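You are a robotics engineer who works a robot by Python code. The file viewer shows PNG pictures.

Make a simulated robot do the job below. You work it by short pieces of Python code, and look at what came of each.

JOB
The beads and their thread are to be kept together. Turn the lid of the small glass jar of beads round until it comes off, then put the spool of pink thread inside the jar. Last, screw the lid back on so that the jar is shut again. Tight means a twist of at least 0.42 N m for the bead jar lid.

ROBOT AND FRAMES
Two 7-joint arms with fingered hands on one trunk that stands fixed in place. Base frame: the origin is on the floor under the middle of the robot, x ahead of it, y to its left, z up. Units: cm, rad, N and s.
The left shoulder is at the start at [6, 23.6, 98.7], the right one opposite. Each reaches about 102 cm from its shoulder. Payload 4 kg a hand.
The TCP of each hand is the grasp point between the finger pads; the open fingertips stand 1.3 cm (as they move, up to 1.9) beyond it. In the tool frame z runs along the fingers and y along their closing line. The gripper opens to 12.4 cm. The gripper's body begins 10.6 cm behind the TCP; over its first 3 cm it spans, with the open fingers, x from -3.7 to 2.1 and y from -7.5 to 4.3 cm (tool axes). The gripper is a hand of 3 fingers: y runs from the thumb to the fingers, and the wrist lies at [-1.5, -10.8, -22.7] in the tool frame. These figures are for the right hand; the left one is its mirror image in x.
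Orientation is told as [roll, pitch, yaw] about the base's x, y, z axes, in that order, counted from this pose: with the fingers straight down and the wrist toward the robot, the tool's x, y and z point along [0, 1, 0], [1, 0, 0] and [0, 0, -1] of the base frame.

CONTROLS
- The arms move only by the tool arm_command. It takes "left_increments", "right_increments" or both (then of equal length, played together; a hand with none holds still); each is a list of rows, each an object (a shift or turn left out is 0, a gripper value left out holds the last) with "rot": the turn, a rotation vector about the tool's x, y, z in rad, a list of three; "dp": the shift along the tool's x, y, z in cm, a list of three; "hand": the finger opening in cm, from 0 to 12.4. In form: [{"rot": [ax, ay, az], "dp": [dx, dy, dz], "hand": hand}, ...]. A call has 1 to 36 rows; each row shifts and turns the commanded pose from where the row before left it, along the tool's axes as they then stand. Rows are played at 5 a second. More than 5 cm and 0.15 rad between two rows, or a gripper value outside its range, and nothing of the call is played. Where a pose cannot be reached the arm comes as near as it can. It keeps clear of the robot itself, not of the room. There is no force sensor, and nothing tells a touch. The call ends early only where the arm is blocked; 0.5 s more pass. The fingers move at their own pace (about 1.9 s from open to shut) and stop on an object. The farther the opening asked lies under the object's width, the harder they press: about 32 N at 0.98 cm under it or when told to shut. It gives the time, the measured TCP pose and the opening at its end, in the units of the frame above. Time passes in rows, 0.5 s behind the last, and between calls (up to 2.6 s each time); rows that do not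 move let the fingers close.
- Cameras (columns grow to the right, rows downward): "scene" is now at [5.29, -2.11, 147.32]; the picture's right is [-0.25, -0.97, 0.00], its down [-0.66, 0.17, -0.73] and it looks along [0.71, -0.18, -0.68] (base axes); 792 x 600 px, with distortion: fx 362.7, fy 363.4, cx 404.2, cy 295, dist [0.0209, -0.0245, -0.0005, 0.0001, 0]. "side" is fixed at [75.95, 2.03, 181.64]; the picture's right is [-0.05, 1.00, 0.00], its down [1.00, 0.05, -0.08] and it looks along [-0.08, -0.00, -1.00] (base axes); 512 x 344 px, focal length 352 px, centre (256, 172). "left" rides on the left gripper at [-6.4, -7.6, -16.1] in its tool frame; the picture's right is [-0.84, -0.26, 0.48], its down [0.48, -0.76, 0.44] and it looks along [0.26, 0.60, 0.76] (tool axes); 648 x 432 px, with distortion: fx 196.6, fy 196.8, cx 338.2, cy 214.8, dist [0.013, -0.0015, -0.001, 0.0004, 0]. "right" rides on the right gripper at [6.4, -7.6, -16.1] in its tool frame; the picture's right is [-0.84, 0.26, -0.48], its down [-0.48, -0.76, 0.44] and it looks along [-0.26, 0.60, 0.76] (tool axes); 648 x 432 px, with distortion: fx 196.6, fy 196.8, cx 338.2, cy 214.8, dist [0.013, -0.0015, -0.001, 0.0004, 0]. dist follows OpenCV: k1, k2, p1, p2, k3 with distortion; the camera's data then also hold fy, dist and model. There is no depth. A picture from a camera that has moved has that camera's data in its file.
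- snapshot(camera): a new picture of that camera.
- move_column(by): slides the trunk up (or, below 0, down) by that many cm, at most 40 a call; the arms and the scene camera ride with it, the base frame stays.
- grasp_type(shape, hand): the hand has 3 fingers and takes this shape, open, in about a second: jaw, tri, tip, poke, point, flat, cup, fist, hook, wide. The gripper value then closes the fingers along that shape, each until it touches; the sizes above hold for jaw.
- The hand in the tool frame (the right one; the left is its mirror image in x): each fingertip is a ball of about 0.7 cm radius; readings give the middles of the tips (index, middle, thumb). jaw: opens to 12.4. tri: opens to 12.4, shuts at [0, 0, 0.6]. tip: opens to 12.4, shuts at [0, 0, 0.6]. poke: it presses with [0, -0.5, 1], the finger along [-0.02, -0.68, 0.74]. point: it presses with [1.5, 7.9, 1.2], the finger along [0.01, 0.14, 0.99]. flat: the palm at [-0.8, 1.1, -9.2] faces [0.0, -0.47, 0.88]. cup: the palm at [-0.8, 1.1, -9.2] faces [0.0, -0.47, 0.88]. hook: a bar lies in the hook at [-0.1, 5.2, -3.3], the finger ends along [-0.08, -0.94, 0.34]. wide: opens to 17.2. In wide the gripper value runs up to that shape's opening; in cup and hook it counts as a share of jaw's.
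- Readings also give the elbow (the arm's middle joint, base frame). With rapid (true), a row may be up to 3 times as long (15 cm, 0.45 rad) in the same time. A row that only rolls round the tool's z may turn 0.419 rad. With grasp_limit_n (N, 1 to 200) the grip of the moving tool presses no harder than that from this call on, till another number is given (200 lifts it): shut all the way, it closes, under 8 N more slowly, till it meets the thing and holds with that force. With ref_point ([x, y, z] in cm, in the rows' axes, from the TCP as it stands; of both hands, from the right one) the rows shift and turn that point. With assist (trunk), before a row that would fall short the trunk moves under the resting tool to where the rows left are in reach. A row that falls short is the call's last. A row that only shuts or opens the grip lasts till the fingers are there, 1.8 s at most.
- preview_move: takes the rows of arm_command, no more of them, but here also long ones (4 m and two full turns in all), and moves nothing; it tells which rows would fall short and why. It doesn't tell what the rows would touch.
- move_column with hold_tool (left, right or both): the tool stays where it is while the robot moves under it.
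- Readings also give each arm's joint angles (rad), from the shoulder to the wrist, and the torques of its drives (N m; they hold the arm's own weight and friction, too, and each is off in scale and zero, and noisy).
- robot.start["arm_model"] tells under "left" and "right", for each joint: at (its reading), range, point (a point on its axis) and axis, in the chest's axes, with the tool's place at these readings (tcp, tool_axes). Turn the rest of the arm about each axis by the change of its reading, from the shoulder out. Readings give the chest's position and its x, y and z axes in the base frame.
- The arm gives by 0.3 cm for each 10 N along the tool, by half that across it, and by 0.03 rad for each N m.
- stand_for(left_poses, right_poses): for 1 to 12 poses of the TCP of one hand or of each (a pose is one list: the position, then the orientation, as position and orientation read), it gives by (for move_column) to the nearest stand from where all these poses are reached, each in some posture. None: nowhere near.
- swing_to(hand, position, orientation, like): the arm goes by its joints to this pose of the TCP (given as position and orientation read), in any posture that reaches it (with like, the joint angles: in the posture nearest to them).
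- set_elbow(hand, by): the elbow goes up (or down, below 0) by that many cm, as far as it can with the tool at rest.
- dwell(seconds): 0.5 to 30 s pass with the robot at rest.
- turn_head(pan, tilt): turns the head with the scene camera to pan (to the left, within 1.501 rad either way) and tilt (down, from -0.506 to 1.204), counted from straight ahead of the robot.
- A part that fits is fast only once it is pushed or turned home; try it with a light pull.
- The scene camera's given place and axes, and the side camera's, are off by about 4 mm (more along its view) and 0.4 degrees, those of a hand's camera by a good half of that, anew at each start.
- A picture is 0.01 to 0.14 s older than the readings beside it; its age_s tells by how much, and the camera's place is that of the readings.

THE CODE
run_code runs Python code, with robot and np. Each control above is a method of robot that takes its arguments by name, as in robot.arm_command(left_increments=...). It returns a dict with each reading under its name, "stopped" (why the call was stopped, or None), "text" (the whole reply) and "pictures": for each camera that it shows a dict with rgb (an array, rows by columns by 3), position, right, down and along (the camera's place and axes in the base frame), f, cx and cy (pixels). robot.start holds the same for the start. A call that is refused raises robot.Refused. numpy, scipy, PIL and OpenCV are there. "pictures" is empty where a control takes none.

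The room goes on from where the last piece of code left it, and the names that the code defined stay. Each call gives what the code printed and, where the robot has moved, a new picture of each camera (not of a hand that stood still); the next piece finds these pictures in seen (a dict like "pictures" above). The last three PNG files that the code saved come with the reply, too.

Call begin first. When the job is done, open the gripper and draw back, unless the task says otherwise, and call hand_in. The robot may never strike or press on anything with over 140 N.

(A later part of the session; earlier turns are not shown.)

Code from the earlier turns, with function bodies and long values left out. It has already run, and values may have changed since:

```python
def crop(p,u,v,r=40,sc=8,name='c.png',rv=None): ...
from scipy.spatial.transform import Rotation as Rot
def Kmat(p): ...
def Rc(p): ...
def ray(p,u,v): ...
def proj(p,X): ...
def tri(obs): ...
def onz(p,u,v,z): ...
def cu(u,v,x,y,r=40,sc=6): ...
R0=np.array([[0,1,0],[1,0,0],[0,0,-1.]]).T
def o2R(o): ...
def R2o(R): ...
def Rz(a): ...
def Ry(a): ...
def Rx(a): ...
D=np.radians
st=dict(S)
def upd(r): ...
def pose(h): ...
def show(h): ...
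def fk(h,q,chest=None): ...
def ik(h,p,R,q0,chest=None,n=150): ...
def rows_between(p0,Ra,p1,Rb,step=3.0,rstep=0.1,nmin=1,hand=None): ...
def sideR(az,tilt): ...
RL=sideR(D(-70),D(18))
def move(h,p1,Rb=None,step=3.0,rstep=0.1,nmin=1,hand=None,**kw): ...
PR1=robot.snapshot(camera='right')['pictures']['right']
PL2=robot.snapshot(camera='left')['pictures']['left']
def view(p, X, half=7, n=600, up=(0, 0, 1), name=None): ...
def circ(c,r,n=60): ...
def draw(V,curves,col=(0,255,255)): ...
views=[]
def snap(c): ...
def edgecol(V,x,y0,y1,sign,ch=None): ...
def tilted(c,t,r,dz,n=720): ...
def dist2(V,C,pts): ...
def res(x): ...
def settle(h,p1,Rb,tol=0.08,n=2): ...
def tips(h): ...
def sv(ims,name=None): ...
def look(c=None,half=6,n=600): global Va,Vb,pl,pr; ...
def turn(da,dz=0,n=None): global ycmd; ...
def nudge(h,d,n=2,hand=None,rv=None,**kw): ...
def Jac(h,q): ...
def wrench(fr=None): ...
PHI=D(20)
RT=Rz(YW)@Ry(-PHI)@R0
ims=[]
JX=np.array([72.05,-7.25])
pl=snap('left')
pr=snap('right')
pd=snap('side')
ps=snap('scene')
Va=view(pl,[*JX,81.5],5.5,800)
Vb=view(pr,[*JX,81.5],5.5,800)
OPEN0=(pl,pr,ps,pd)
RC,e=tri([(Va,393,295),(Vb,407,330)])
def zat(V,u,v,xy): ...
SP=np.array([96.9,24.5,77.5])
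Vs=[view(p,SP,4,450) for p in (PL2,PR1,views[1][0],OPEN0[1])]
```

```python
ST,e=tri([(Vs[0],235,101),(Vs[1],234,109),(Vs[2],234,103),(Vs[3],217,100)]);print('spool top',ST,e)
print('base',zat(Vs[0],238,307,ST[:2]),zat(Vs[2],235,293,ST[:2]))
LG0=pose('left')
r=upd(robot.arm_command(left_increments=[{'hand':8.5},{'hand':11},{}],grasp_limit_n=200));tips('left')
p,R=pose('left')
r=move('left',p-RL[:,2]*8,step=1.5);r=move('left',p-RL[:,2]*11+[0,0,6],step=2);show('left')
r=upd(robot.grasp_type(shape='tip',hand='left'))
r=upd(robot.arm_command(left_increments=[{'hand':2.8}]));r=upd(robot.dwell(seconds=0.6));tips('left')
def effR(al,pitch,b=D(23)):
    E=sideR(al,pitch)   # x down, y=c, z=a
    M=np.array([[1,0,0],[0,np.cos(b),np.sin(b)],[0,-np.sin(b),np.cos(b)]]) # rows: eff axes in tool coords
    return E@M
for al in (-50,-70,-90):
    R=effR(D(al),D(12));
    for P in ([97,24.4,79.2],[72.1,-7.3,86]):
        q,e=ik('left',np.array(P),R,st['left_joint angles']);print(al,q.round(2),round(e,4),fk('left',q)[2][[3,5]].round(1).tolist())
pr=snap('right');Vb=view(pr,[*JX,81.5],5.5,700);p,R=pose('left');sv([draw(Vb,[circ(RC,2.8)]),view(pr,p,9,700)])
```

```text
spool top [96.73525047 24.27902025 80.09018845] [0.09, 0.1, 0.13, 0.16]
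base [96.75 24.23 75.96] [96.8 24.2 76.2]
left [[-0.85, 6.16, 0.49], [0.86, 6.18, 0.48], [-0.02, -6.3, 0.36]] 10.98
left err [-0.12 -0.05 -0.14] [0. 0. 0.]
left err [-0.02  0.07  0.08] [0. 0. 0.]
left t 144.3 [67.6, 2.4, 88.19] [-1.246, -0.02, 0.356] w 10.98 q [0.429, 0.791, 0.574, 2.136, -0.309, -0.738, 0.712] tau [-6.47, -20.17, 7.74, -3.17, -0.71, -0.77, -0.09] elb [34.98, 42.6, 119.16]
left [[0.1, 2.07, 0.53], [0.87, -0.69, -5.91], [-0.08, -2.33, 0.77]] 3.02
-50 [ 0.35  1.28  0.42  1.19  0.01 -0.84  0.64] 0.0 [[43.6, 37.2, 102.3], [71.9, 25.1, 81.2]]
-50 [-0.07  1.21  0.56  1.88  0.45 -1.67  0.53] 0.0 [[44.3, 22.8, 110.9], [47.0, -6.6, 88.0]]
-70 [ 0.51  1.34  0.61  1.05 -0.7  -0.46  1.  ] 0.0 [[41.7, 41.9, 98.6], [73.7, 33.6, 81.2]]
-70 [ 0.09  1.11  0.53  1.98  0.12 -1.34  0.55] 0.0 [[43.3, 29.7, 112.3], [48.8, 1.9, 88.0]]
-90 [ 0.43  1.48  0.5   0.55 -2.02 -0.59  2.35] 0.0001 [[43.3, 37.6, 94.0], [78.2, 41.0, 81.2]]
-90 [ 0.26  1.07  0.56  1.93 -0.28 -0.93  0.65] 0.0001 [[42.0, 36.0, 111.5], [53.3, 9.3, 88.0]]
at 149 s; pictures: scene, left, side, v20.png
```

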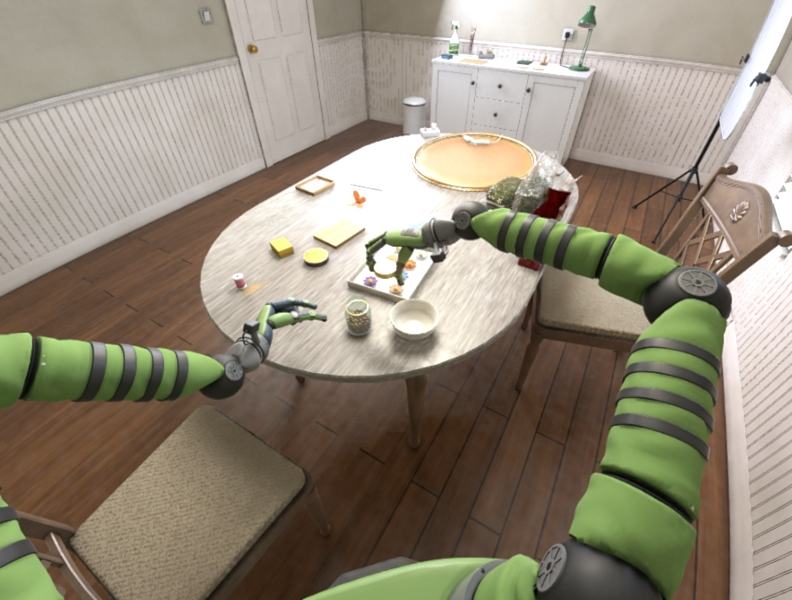

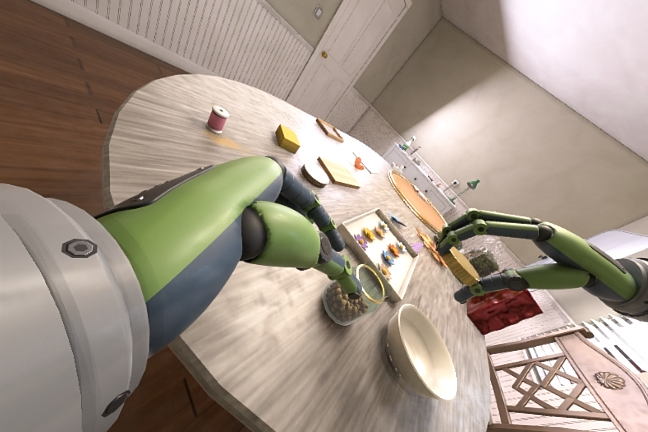

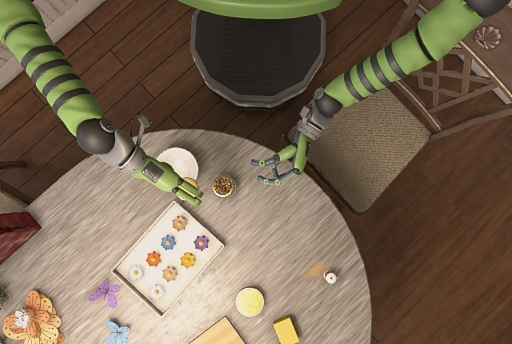

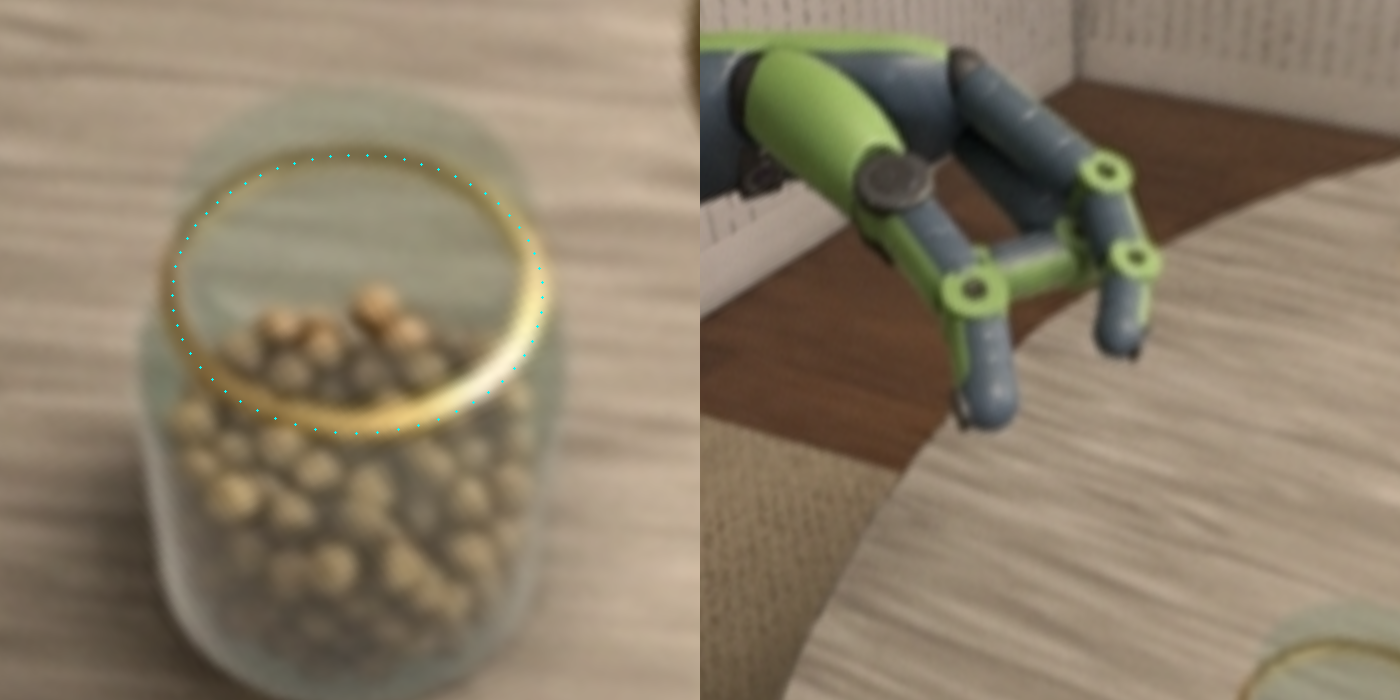

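```python
RS=effR(D(-62),D(22));GP=np.array([0,0.31,-0.35])
SG=np.array([96.75,24.25,79.3])
PS=SG-RS@GP
p,R=pose('left');rows=rows_between(p,R,PS+[0,0,7],RS,2.5,0.1,hand=7.5)
print(robot.preview_move(left_increments=rows)['text'])
r=upd(robot.arm_command(left_increments=rows[:len(rows)//2]));show('left')
if st['left_elbow'][2]>105:
    r=move('left',PS+[0,0,7],RS,step=2.5);show('left')
pl=snap('left');Va=view(pl,SG+[0,0,2],8,700);sv([draw(Va,[circ([96.75,24.25,80.05],1.45,24),circ([96.75,24.25,75.85],1.45,24)])])
```

```text
every row is in reach
left fingertips at the last pose, as now bent (base frame): [[98.6, 24.9, 86.3], [91.8, 26.8, 87.3], [96.0, 21.4, 85.7]]
left t 150.8 [81.28, 12.45, 87.19] [-1.222, -0.078, 0.587] w 7.48 q [0.415, 0.873, 0.487, 1.803, -0.23, -0.661, 0.682] tau [-8.37, -22.62, 7.41, -4.78, -0.47, -0.95, -0.17] elb [36.66, 42.17, 116.3]
left err [0.1  0.07 0.18] [-0.001 -0.001  0.004]
left t 152.9 [96.91, 23.89, 86.31] [-1.216, -0.147, 0.868] w 7.48 q [0.312, 1.08, 0.353, 1.241, -0.037, -0.536, 0.595] tau [-9.64, -27.52, 6.1, -6.58, -0.5, -0.92, -0.13] elb [41.69, 38.26, 109.81]
at 153 s; pictures: scene, left, side, v21.png
```

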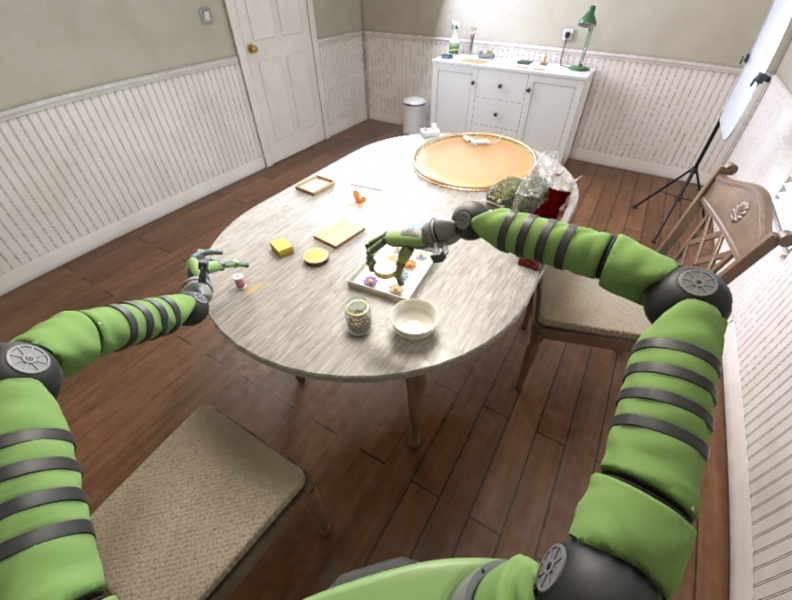

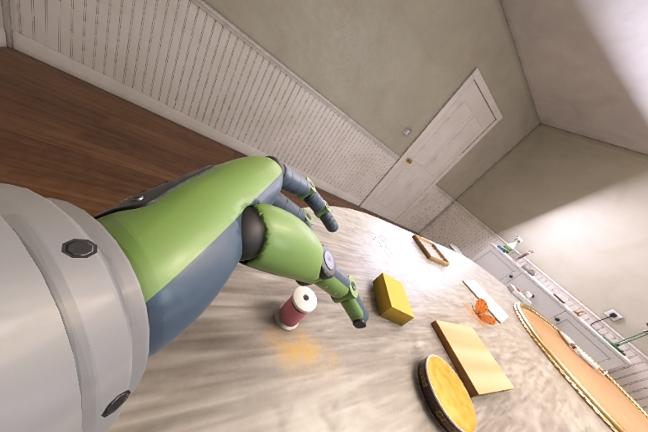

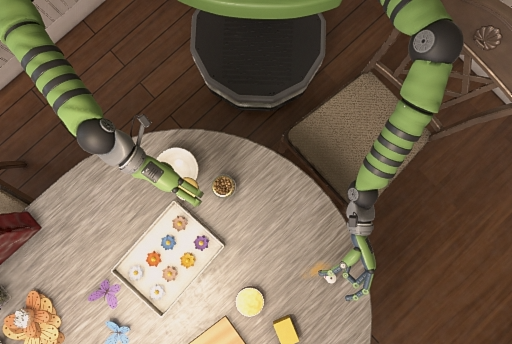

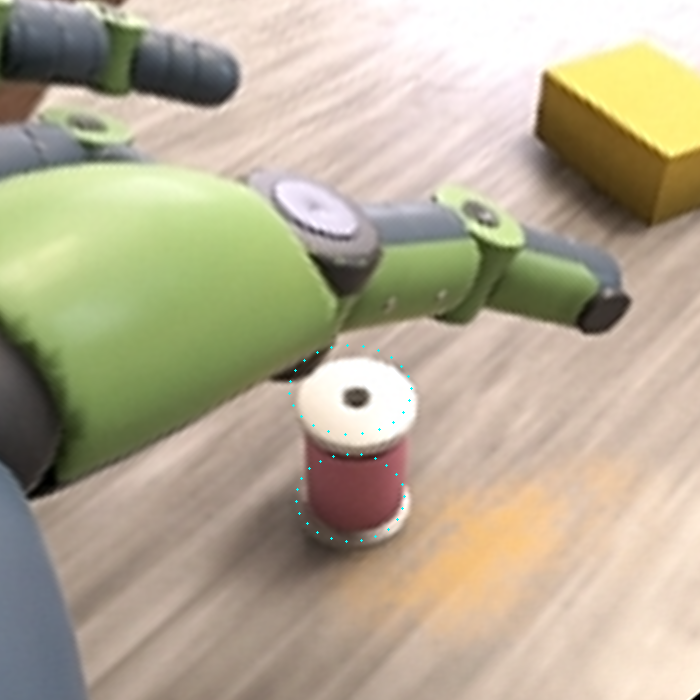

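```python
print(tri([(Va,356,400),(Vs[0],235,103)]));ST,e=tri([(Va,356,400),(Va,356,400),(Vs[0],235,103),(Vs[1],234,110),(Vs[2],234,104)]);print(ST,e)
print(onz(Va,356,400,79.9))
SG=np.array([*onz(Va,356,400,79.9)[:2],79.2]);PS=SG-RS@GP
r=move('left',PS+[0,0,3],RS,step=1.5);pl=snap('left');V1=view(pl,SG,6,550)
r=move('left',PS,RS,step=1.0);settle('left',PS,RS);show('left')
r=upd(robot.arm_command(left_increments=[{'hand':5.0},{}]));tips('left')
pl=snap('left');pd=snap('side');ps=snap('scene');Va=view(pl,SG,5,550);sv([V1,Va,view(pd,SG,7,550,up=(1,0,0))])
```

```text
(array([96.19022531, 24.15454719, 80.20524279]), [0.01, 0.01])
[96.47364491 24.13517255 80.15662127] [0.17, 0.17, 0.12, 0.2, 0.22]
[96.48177442 24.12308043 79.9       ]
left err [-0.   -0.08 -0.18] [0.003 0.001 0.001]
left err [-0.06 -0.1   0.05] [ 0.001 -0.     0.   ]
left err [-0.16  0.01 -0.01] [0.003 0.001 0.001]
left err [ 0.13 -0.12  0.04] [-0.009 -0.004 -0.002]
left t 156.1 [96.67, 23.57, 79.07] [-1.224, -0.143, 0.863] w 7.48 q [0.358, 1.21, 0.377, 1.189, -0.162, -0.59, 0.649] tau [-9.49, -27.07, 6.73, -5.93, -0.6, -0.81, -0.07] elb [42.46, 38.77, 104.51]
left [[0.01, 3.21, 0.54], [0.91, -0.77, -5.94], [-0.11, -3.36, 0.71]] 5.02
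at 157 s; pictures: scene, left, side, v22.png
```

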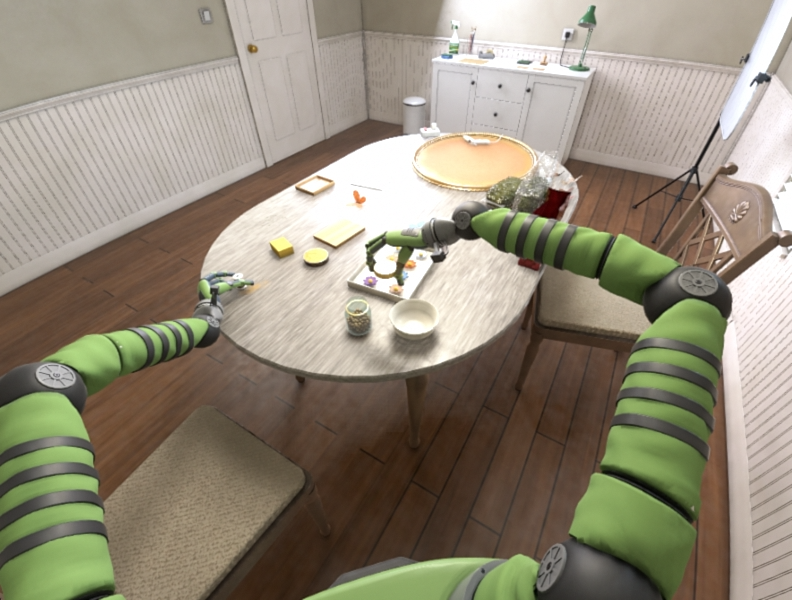

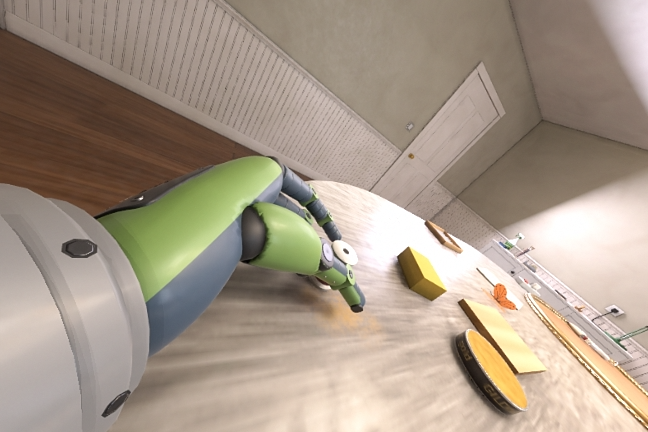

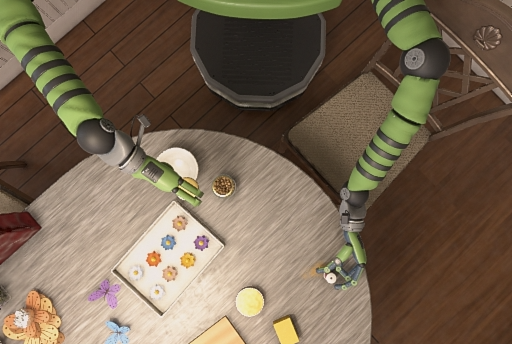

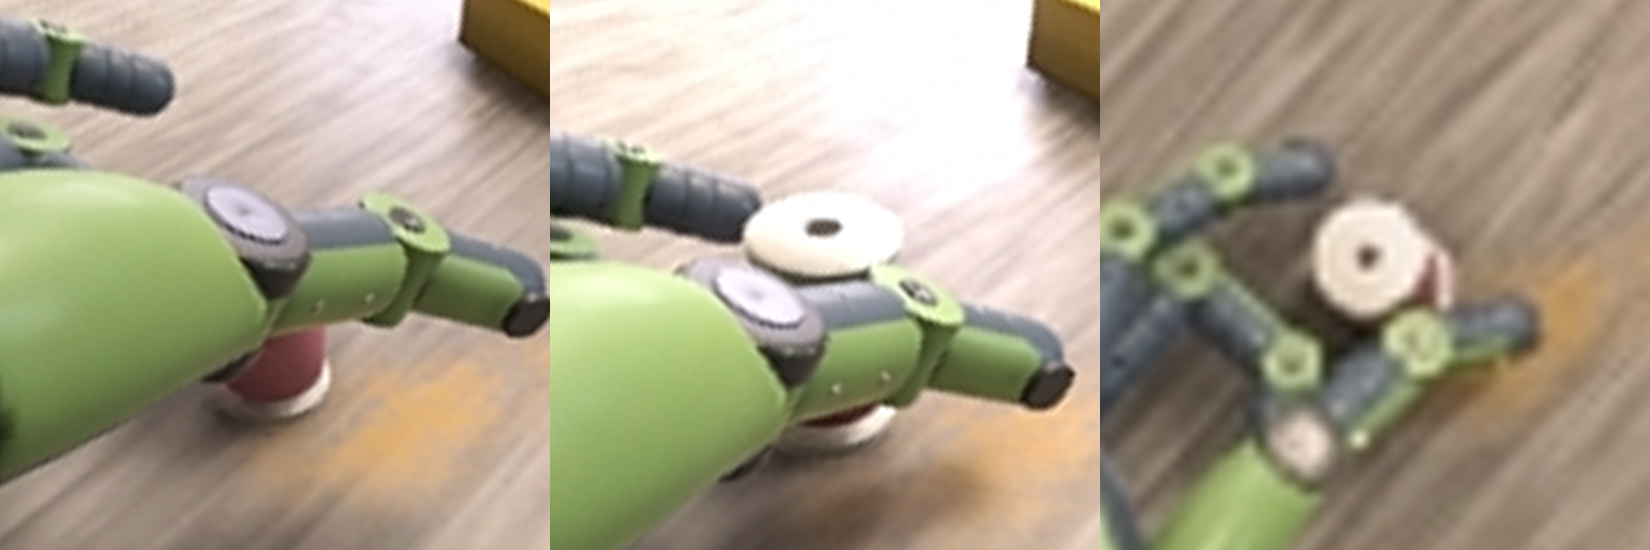

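```python
ST,e=tri([(Va,273,230),(Vs[0],235,103),(Vs[1],234,110)]);print(ST,e, zat(Va,273,230,[96.5,24.15]))
p,R=pose('left');print([(p+R@np.array(t)).round(2).tolist() for t in st['left_fingertips']])
a=np.array([np.cos(D(-62)),np.sin(D(-62)),0]);c=np.array([-a[1],a[0],0])
nudge('left',0.2*a-0.1*c+[0,0,-0.1],n=1)
r=upd(robot.arm_command(left_increments=[{'hand':4.2},{},{}],grasp_limit_n=8));tips('left')
pl=snap('left');V1=view(pl,SG,5,550)
r=upd(robot.arm_command(left_increments=[{'hand':3.6},{},{},{'hand':2.8},{},{},{}]));tips('left');show('left')
pl=snap('left');pd=snap('side');Va=view(pl,SG,5,550);sv([V1,Va,view(pd,SG,7,550,up=(1,0,0))])
```

```text
[96.75176271 24.22164209 80.02999411] [0.09, 0.1, 0.11] [96.5  24.16 80.14]
[[99.15, 25.66, 79.33], [91.6, 26.7, 80.1], [95.06, 20.59, 78.46]]
left [96.73, 23.43, 78.99] [-1.226, -0.141, 0.861] 4.99 [[0.01, 3.21, 0.54], [0.91, -0.77, -5.94], [-0.11, -3.36, 0.71]] [-9.97, -27.2, 6.13, -5.39, -0.43, -0.98, -0.15]
left [[0.0, 2.82, 0.53], [0.91, -0.77, -5.94], [-0.11, -3.07, 0.79]] 4.27
left [[-0.02, 1.81, 0.55], [0.91, -0.7, -6.4], [-0.07, -2.05, 0.76]] 2.58
left t 161.8 [96.73, 23.42, 78.99] [-1.226, -0.141, 0.861] w 2.58 q [0.354, 1.213, 0.377, 1.185, -0.159, -0.592, 0.648] tau [-9.5, -27.34, 6.36, -5.44, -0.51, -0.87, -0.12] elb [42.72, 38.24, 104.61]
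at 162 s; pictures: scene, left, side, v23.png
```

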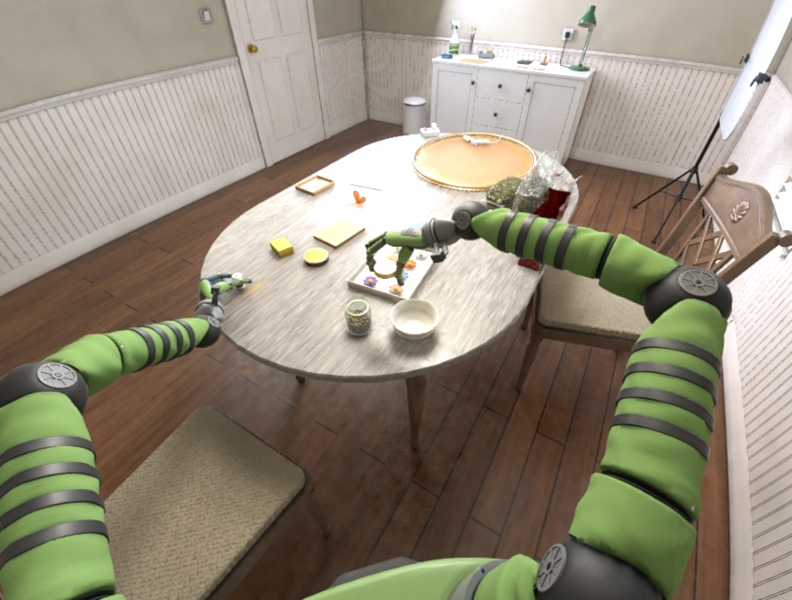

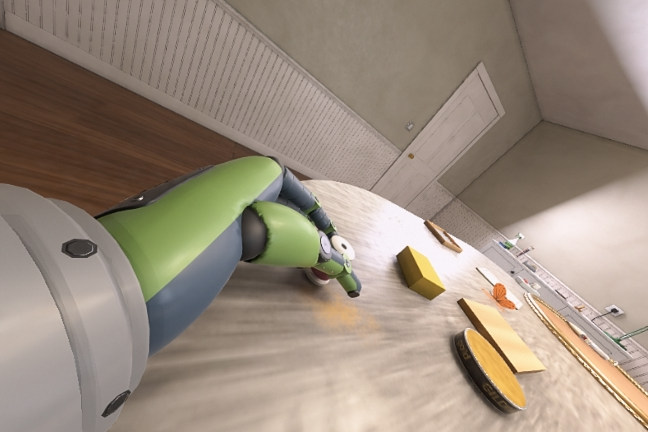

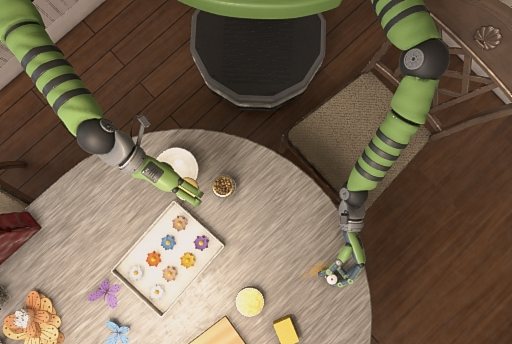

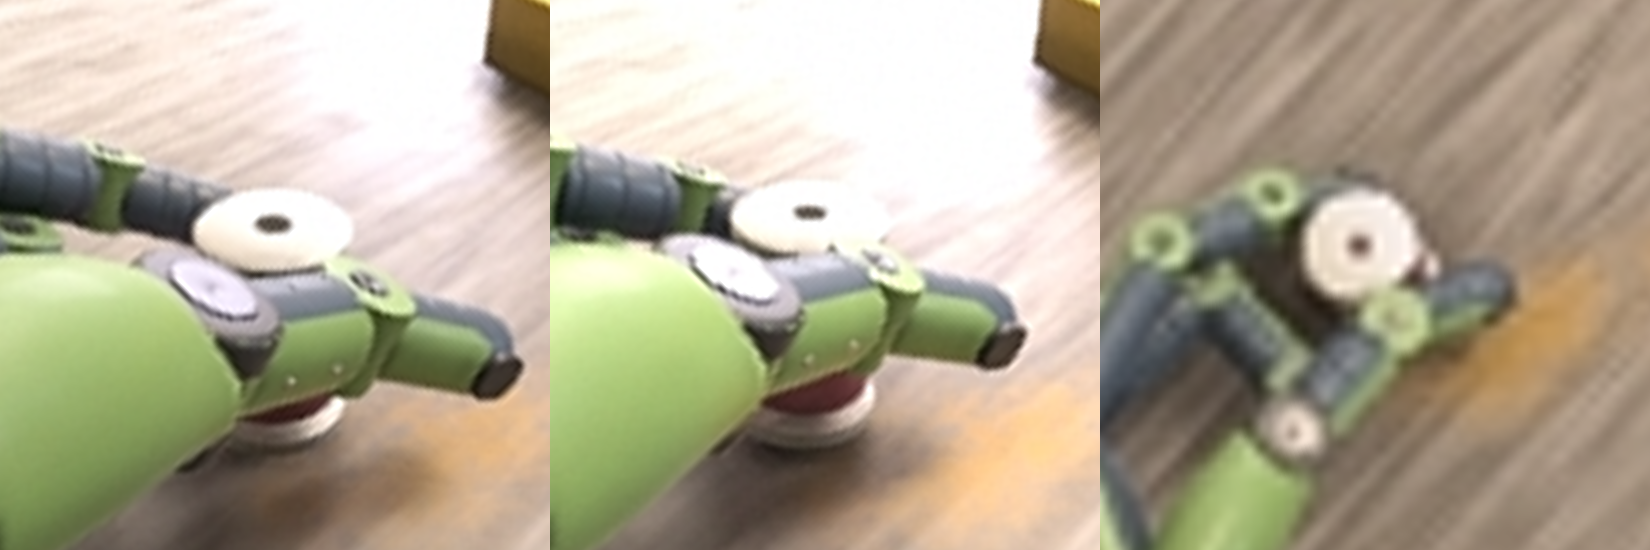

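```python
r=upd(robot.arm_command(left_increments=[{'hand':2.1},{},{},{},{}],grasp_limit_n=8));tips('left')
pl=snap('left');V1=view(pl,SG,5,550)
nudge('left',[0,0,0.6],n=3);nudge('left',[0,0,2.4],n=4)
pl=snap('left');pd=snap('side');pr=snap('right');c3=SG+[0,0,3];Va=view(pl,c3,5,550);sv([V1,Va,view(pr,c3,5,550)])
```

```text
left [[0.03, 1.42, 0.52], [0.86, -0.73, -6.48], [-0.18, -1.78, 0.78]] 2.03
left [96.66, 23.46, 79.54] [-1.226, -0.141, 0.861] 2.0 [[0.06, 1.43, 0.41], [0.86, -0.73, -6.48], [-0.16, -1.76, 0.87]] [-9.76, -27.92, 6.53, -5.57, -0.42, -0.9, -0.15]
left [96.6, 23.33, 82.07] [-1.224, -0.139, 0.861] 2.19 [[0.01, 1.52, 0.44], [0.87, -0.64, -6.25], [-0.12, -1.89, 0.79]] [-9.85, -27.8, 6.36, -5.69, -0.44, -0.97, -0.13]
at 166 s; pictures: scene, left, side, v24.png
```

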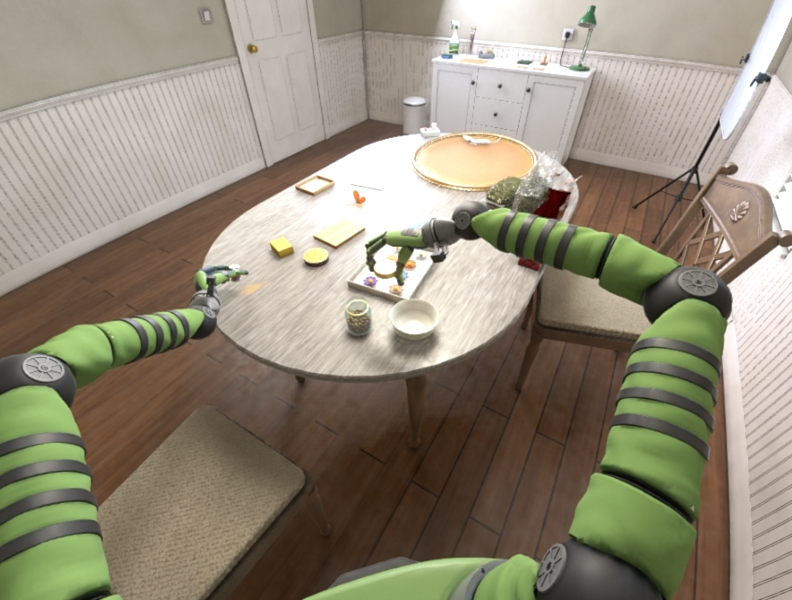

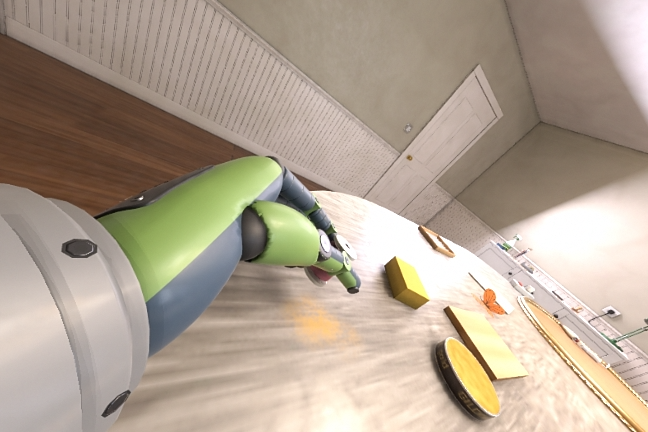

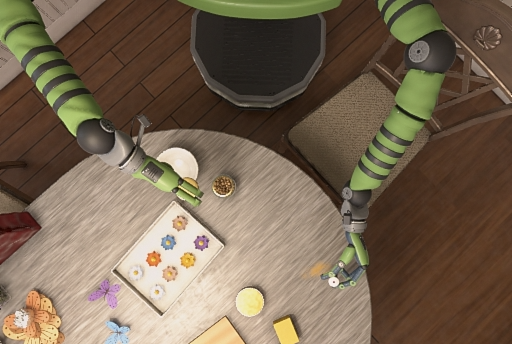

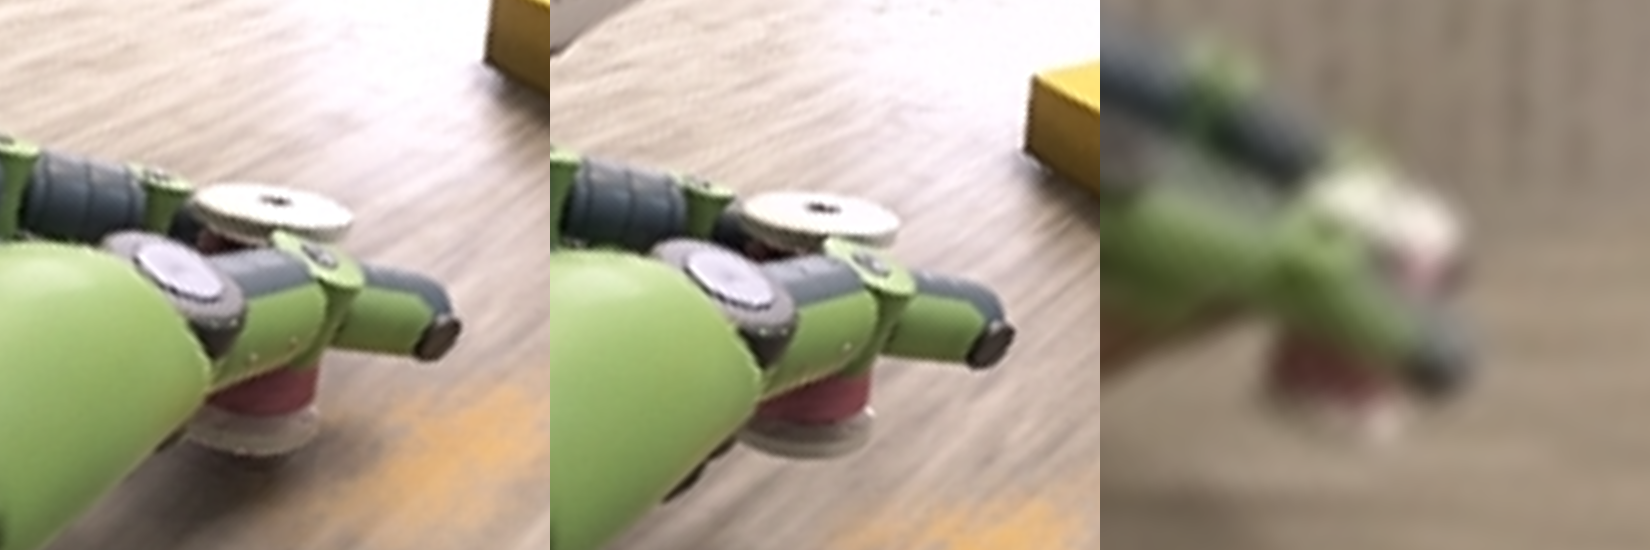

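```python
RT2=Rz(D(35))@Ry(-PHI)@R0
r=move('right',[80,-20,87],RT2,step=1.5,rstep=0.05);tips('right')
nudge('left',[0,0,7],n=6)
p,R=pose('left');R2=Rz(D(-22))@R
r=move('left',np.array([72.1,-7.3,91])-R2@GP,R2,step=1.6,rstep=0.05);show('left');tips('left')
p,R=pose('left');c3=p+R@GP
pl=snap('left');pd=snap('side');pr=snap('right');ps=snap('scene')
Va=view(pl,c3-[0,0,2],6,800);Vb=view(pr,c3-[0,0,2],6,800);sv([Va,Vb])
Vc=view(ps,c3-[0,0,2],7,600);Vd=view(pd,c3,7,600,up=(1,0,0));sv([Vc,Vd])
```

```text
right err [0.17 0.07 0.  ] [ 0.003 -0.001 -0.003]
right [[0.83, 3.93, 0.67], [-0.86, 4.02, 0.5], [0.0, -3.69, 0.7]] 6.27
left [96.5, 23.47, 89.12] [-1.225, -0.142, 0.863] 2.07 [[-0.05, 1.67, 0.47], [0.87, -0.64, -6.25], [-0.12, -1.89, 0.79]] [-9.79, -27.35, 6.08, -6.44, -0.41, -0.8, -0.14]
left err [ 0.16  0.13 -0.35] [ 0.008  0.002 -0.002]
left t 175.6 [72.15, -7.6, 90.49] [-1.217, -0.144, 0.476] w 2.07 q [0.059, 0.874, 0.463, 1.981, 0.068, -0.922, 0.508] tau [-7.22, -21.24, 7.39, -4.34, -0.86, -0.74, -0.06] elb [38.76, 31.42, 120.03]
left [[-0.05, 1.67, 0.47], [0.87, -0.64, -6.25], [-0.12, -1.89, 0.79]] 2.07
at 176 s; pictures: scene, right, left, side, v25.png, v26.png
```

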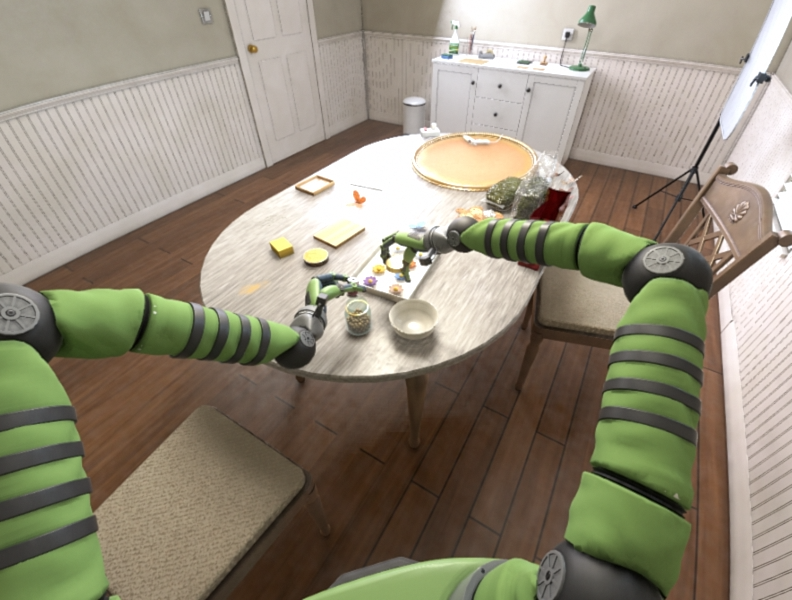

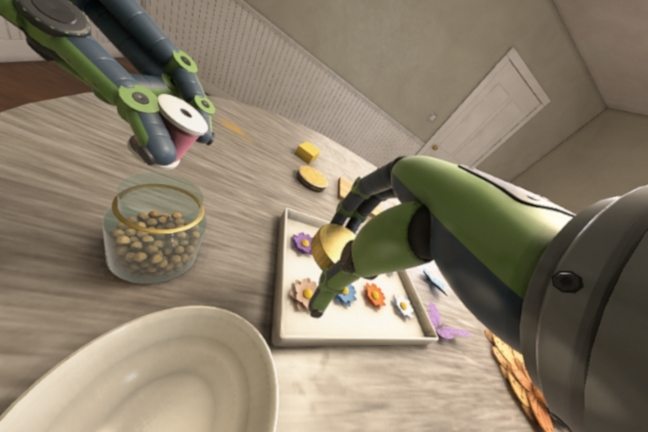

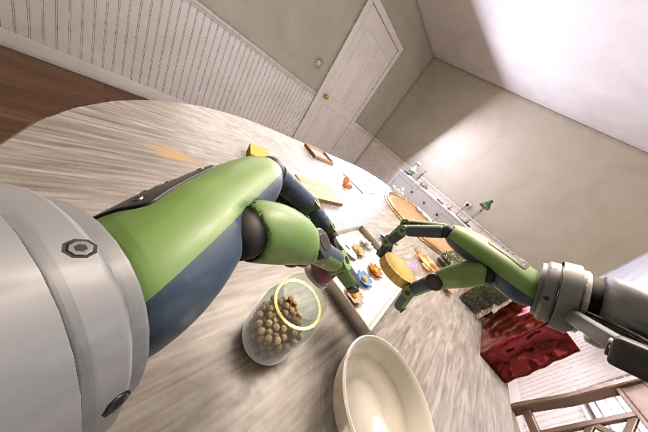

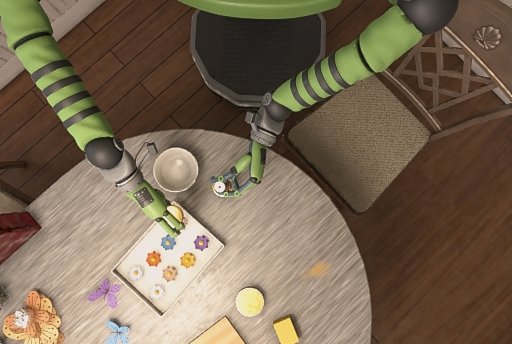

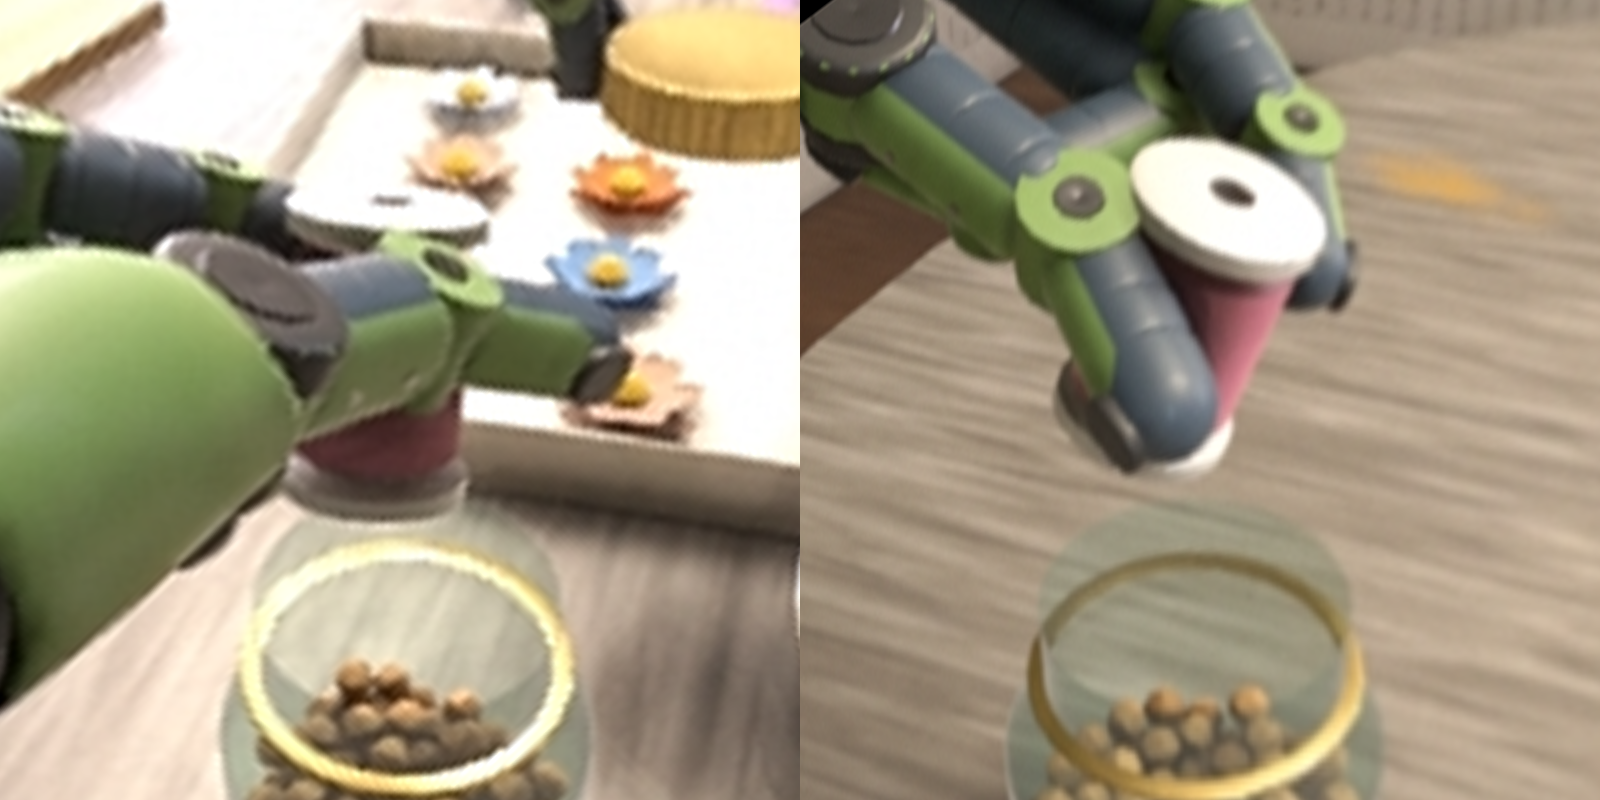

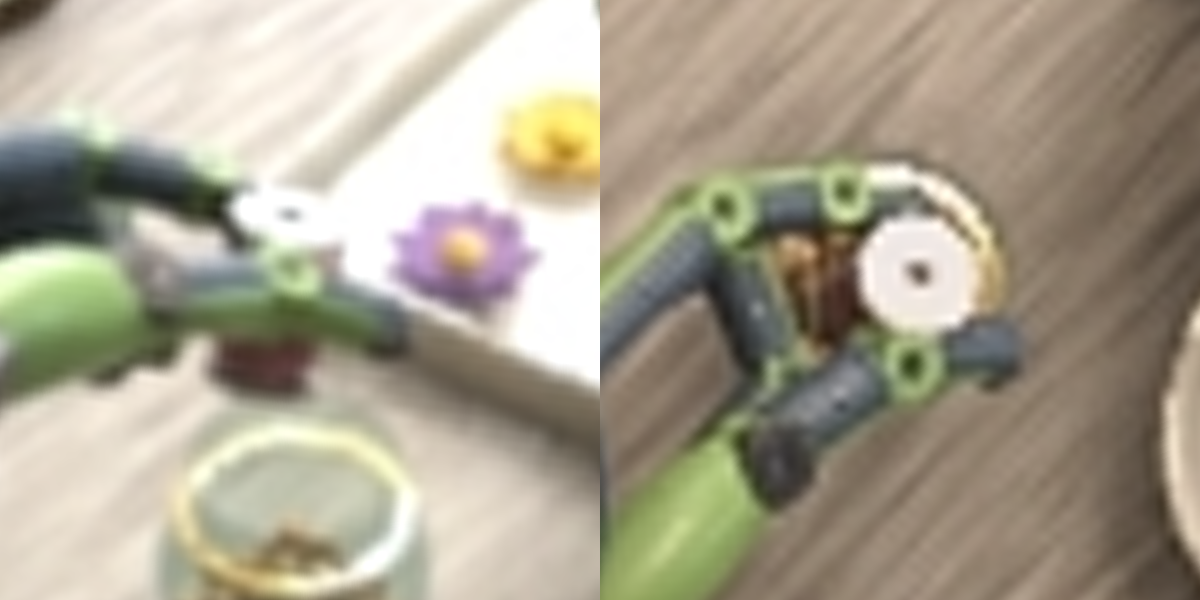

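```python
T,e1=tri([(Va,391,203),(Vb,431,196)]);Bm,e2=tri([(Va,375,480),(Vb,343,420)]);RC,e3=tri([(Va,408,667),(Vb,398,680)])
print(T,e1,Bm,e2,RC,e3)
ax=(T-Bm);print(np.linalg.norm(ax));ax/=np.linalg.norm(ax);print(ax,np.degrees(np.arccos(ax[2])))
dR=Rot.from_rotvec(np.cross(ax,[0,0,1])/np.linalg.norm(np.cross(ax,[0,0,1]))*np.arccos(ax[2])).as_matrix()
p,R=pose('left');Tt=R.T@(T-p);Bt=R.T@(Bm-p);R3=dR@R
print(R3.round(2),[(R3@(np.array(t)-Tt)).round(2).tolist() for t in st['left_fingertips']],(R3@(np.array([1.5,-10.8,-22.7])-Tt)).round(1))
p3=np.array([RC[0],RC[1],87.2])-R3@Tt
q,e=ik('left',p3,R3,st['left_joint angles']);print(q.round(2),e,fk('left',q)[2][[3,5]].round(1))
```

```text
[72.66894928 -7.20515978 91.87227534] [0.07, 0.07] [71.5798685  -6.42016616 87.93410144] [0.04, 0.04] [72.15182772 -7.24881816 82.74109785] [0.05, 0.05]
4.160712151424874
[ 0.26175345 -0.18866809  0.94651438] 18.8239648847846
[[ 0.21  0.82  0.53]
 [ 0.19  0.49 -0.85]
 [-0.96  0.28 -0.05]] [[1.46, -0.24, -0.88], [-3.78, 4.49, -2.09], [-1.31, -2.29, -1.82]] [-20.7  13.5  -4.8]
[ 0.15  1.17  0.44  1.9  -0.36 -1.32  0.65] 6.682326156376775e-06 [[ 44.   31.5 109. ]
 [ 51.5   6.3  82.4]]
at 176 s; pictures: none, as the robot has not moved
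```

```python
JX=np.array([72.15,-7.25])
r=move('left',np.array([*JX,91.0])-R3@Tt,R3,step=1,rstep=0.04)
r=move('left',np.array([*JX,89.3])-R3@Tt,R3,step=0.6);show('left');tips('left')
def look2(c,half=5,n=800):
    global pl,pr,Va,Vb
    pl=snap('left');pr=snap('right');Va=view(pl,c,half,n);Vb=view(pr,c,half,n)
look2([*JX,85.8],5.5)
p,R=pose('left');cs=[circ(p+R@Tt,1.45,24),circ(p+R@Bt,1.45,24),circ([*JX,84.4],2.55,40)]
sv([draw(Va,cs),draw(Vb,cs)])
```

```text
left err [-0.06 -0.18  0.24] [-0.004 -0.003  0.   ]
left err [-0.14 -0.05 -0.14] [-0.002  0.006  0.001]
left t 179.2 [71.86, -7.96, 87.79] [-1.52, -0.278, 0.542] w 2.07 q [0.14, 1.119, 0.452, 1.927, -0.323, -1.299, 0.654] tau [-8.58, -21.97, 7.66, -3.02, -0.91, -0.77, -0.11] elb [43.02, 31.33, 110.88]
left [[-0.05, 1.67, 0.47], [0.87, -0.64, -6.25], [-0.12, -1.89, 0.79]] 2.07
at 179 s; pictures: scene, left, side, v27.png
```

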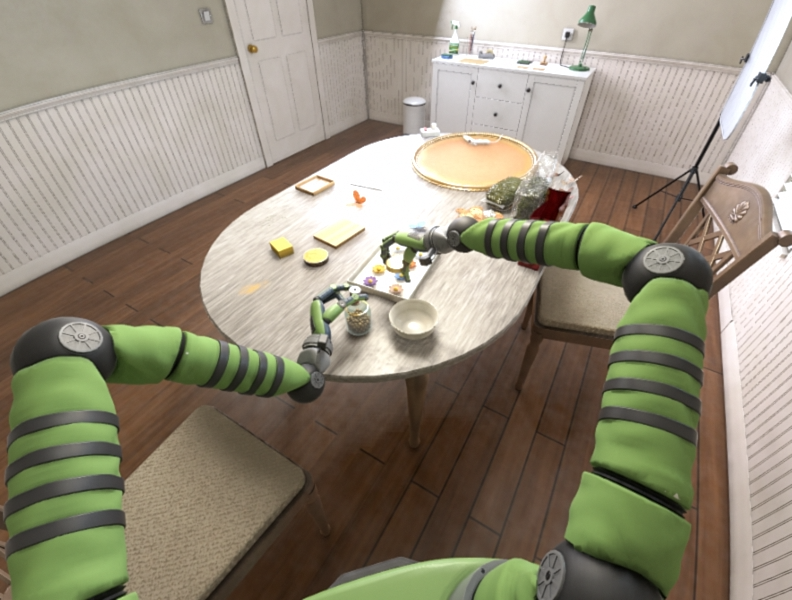

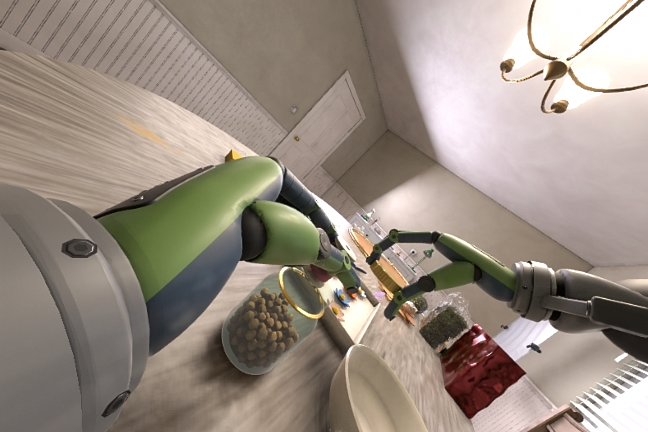

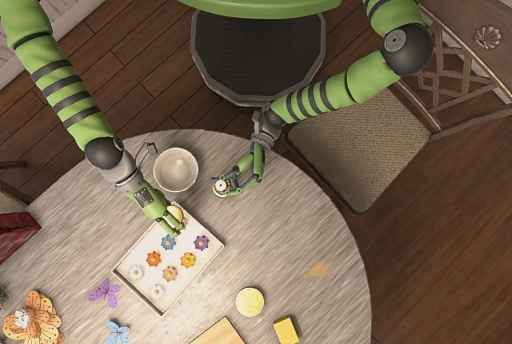

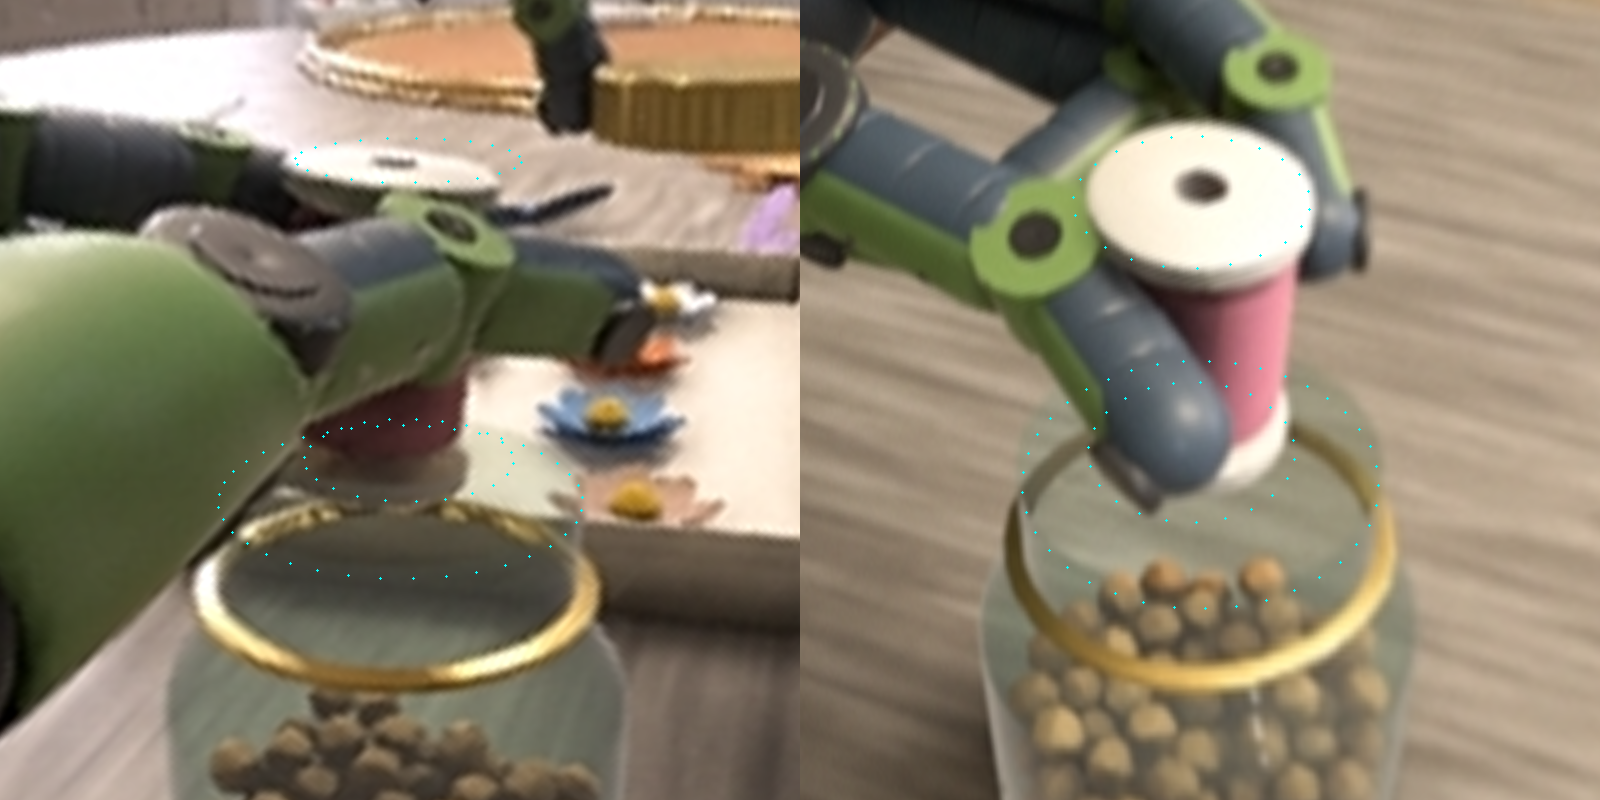

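```python
T,e1=tri([(Va,393,167),(Vb,401,196)]);Bm,e2=tri([(Va,368,465),(Vb,385,432)]);RC,e3=tri([(Va,398,592),(Vb,400,550)])
print(T,e1,Bm,e2,RC,e3)
ax=(T-Bm);print(np.linalg.norm(ax));ax/=np.linalg.norm(ax);print(ax,np.degrees(np.arccos(ax[2])))
p,R=pose('left');print(Tt,R.T@(T-p),Bt,R.T@(Bm-p));Tt=R.T@(T-p);Bt=R.T@(Bm-p)
dR=Rot.from_rotvec(np.cross(ax,[0,0,1])/np.linalg.norm(np.cross(ax,[0,0,1]))*np.arccos(ax[2])).as_matrix();R4=dR@R
print([(R4@(np.array(t)-Tt)).round(2).tolist() for t in st['left_fingertips']],(R4@(np.array([1.5,-10.8,-22.7])-Tt)).round(1))
```

```text
[72.19602659 -7.16068573 89.04110195] [0.02, 0.02] [72.12811519 -6.78051767 84.88539269] [0.05, 0.05] [72.16199989 -7.2317255  82.80880196] [0.01, 0.01]
4.1736146413953445
[ 0.0162716  -0.09108844  0.99570986] 5.309194307366223
[-1.15759205  0.83390066 -0.54816293] [-0.98364045  1.01665397 -0.56208491] [ 2.83118169 -0.33324986 -0.35075642] [ 3.06348021  0.00882615 -0.71750891]
[[1.29, -0.45, -0.71], [-3.94, 4.15, -2.41], [-1.48, -2.57, -1.49]] [-20.8  12.9  -6.1]
at 179 s; pictures: none, as the robot has not moved
```

```python
JX=RC[:2].copy()
r=move('left',np.array([*JX,88.4])-R4@Tt,R4,step=0.4,rstep=0.025)
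r=move('left',np.array([*JX,87.1])-R4@Tt,R4,step=0.4);show('left');tips('left')
look2([*JX,84.5],5.5)
p,R=pose('left');print([(p+R@np.array(t)).round(2).tolist() for t in st['left_fingertips']]);cs=[circ(p+R@Tt,1.45,24),circ(p+R@Bt,1.45,24),circ([*JX,84.4],2.55,40)]
sv([draw(Va,cs),draw(Vb,cs)])
```

```text
left err [0.18 0.01 0.19] [ 0.005 -0.003  0.001]
left err [ 0.    0.08 -0.03] [ 0.004 -0.005 -0.001]
left t 181.5 [71.85, -8.06, 85.89] [-1.608, -0.25, 0.564] w 2.07 q [0.159, 1.208, 0.452, 1.883, -0.398, -1.368, 0.716] tau [-7.95, -22.13, 7.69, -1.99, -0.95, -0.92, -0.15] elb [44.32, 31.4, 107.6]
left [[-0.05, 1.67, 0.47], [0.87, -0.64, -6.25], [-0.12, -1.89, 0.79]] 2.07
[[73.45, -7.6, 86.37], [68.23, -2.99, 84.66], [70.69, -9.72, 85.57]]
at 181 s; pictures: scene, left, side, v28.png
```

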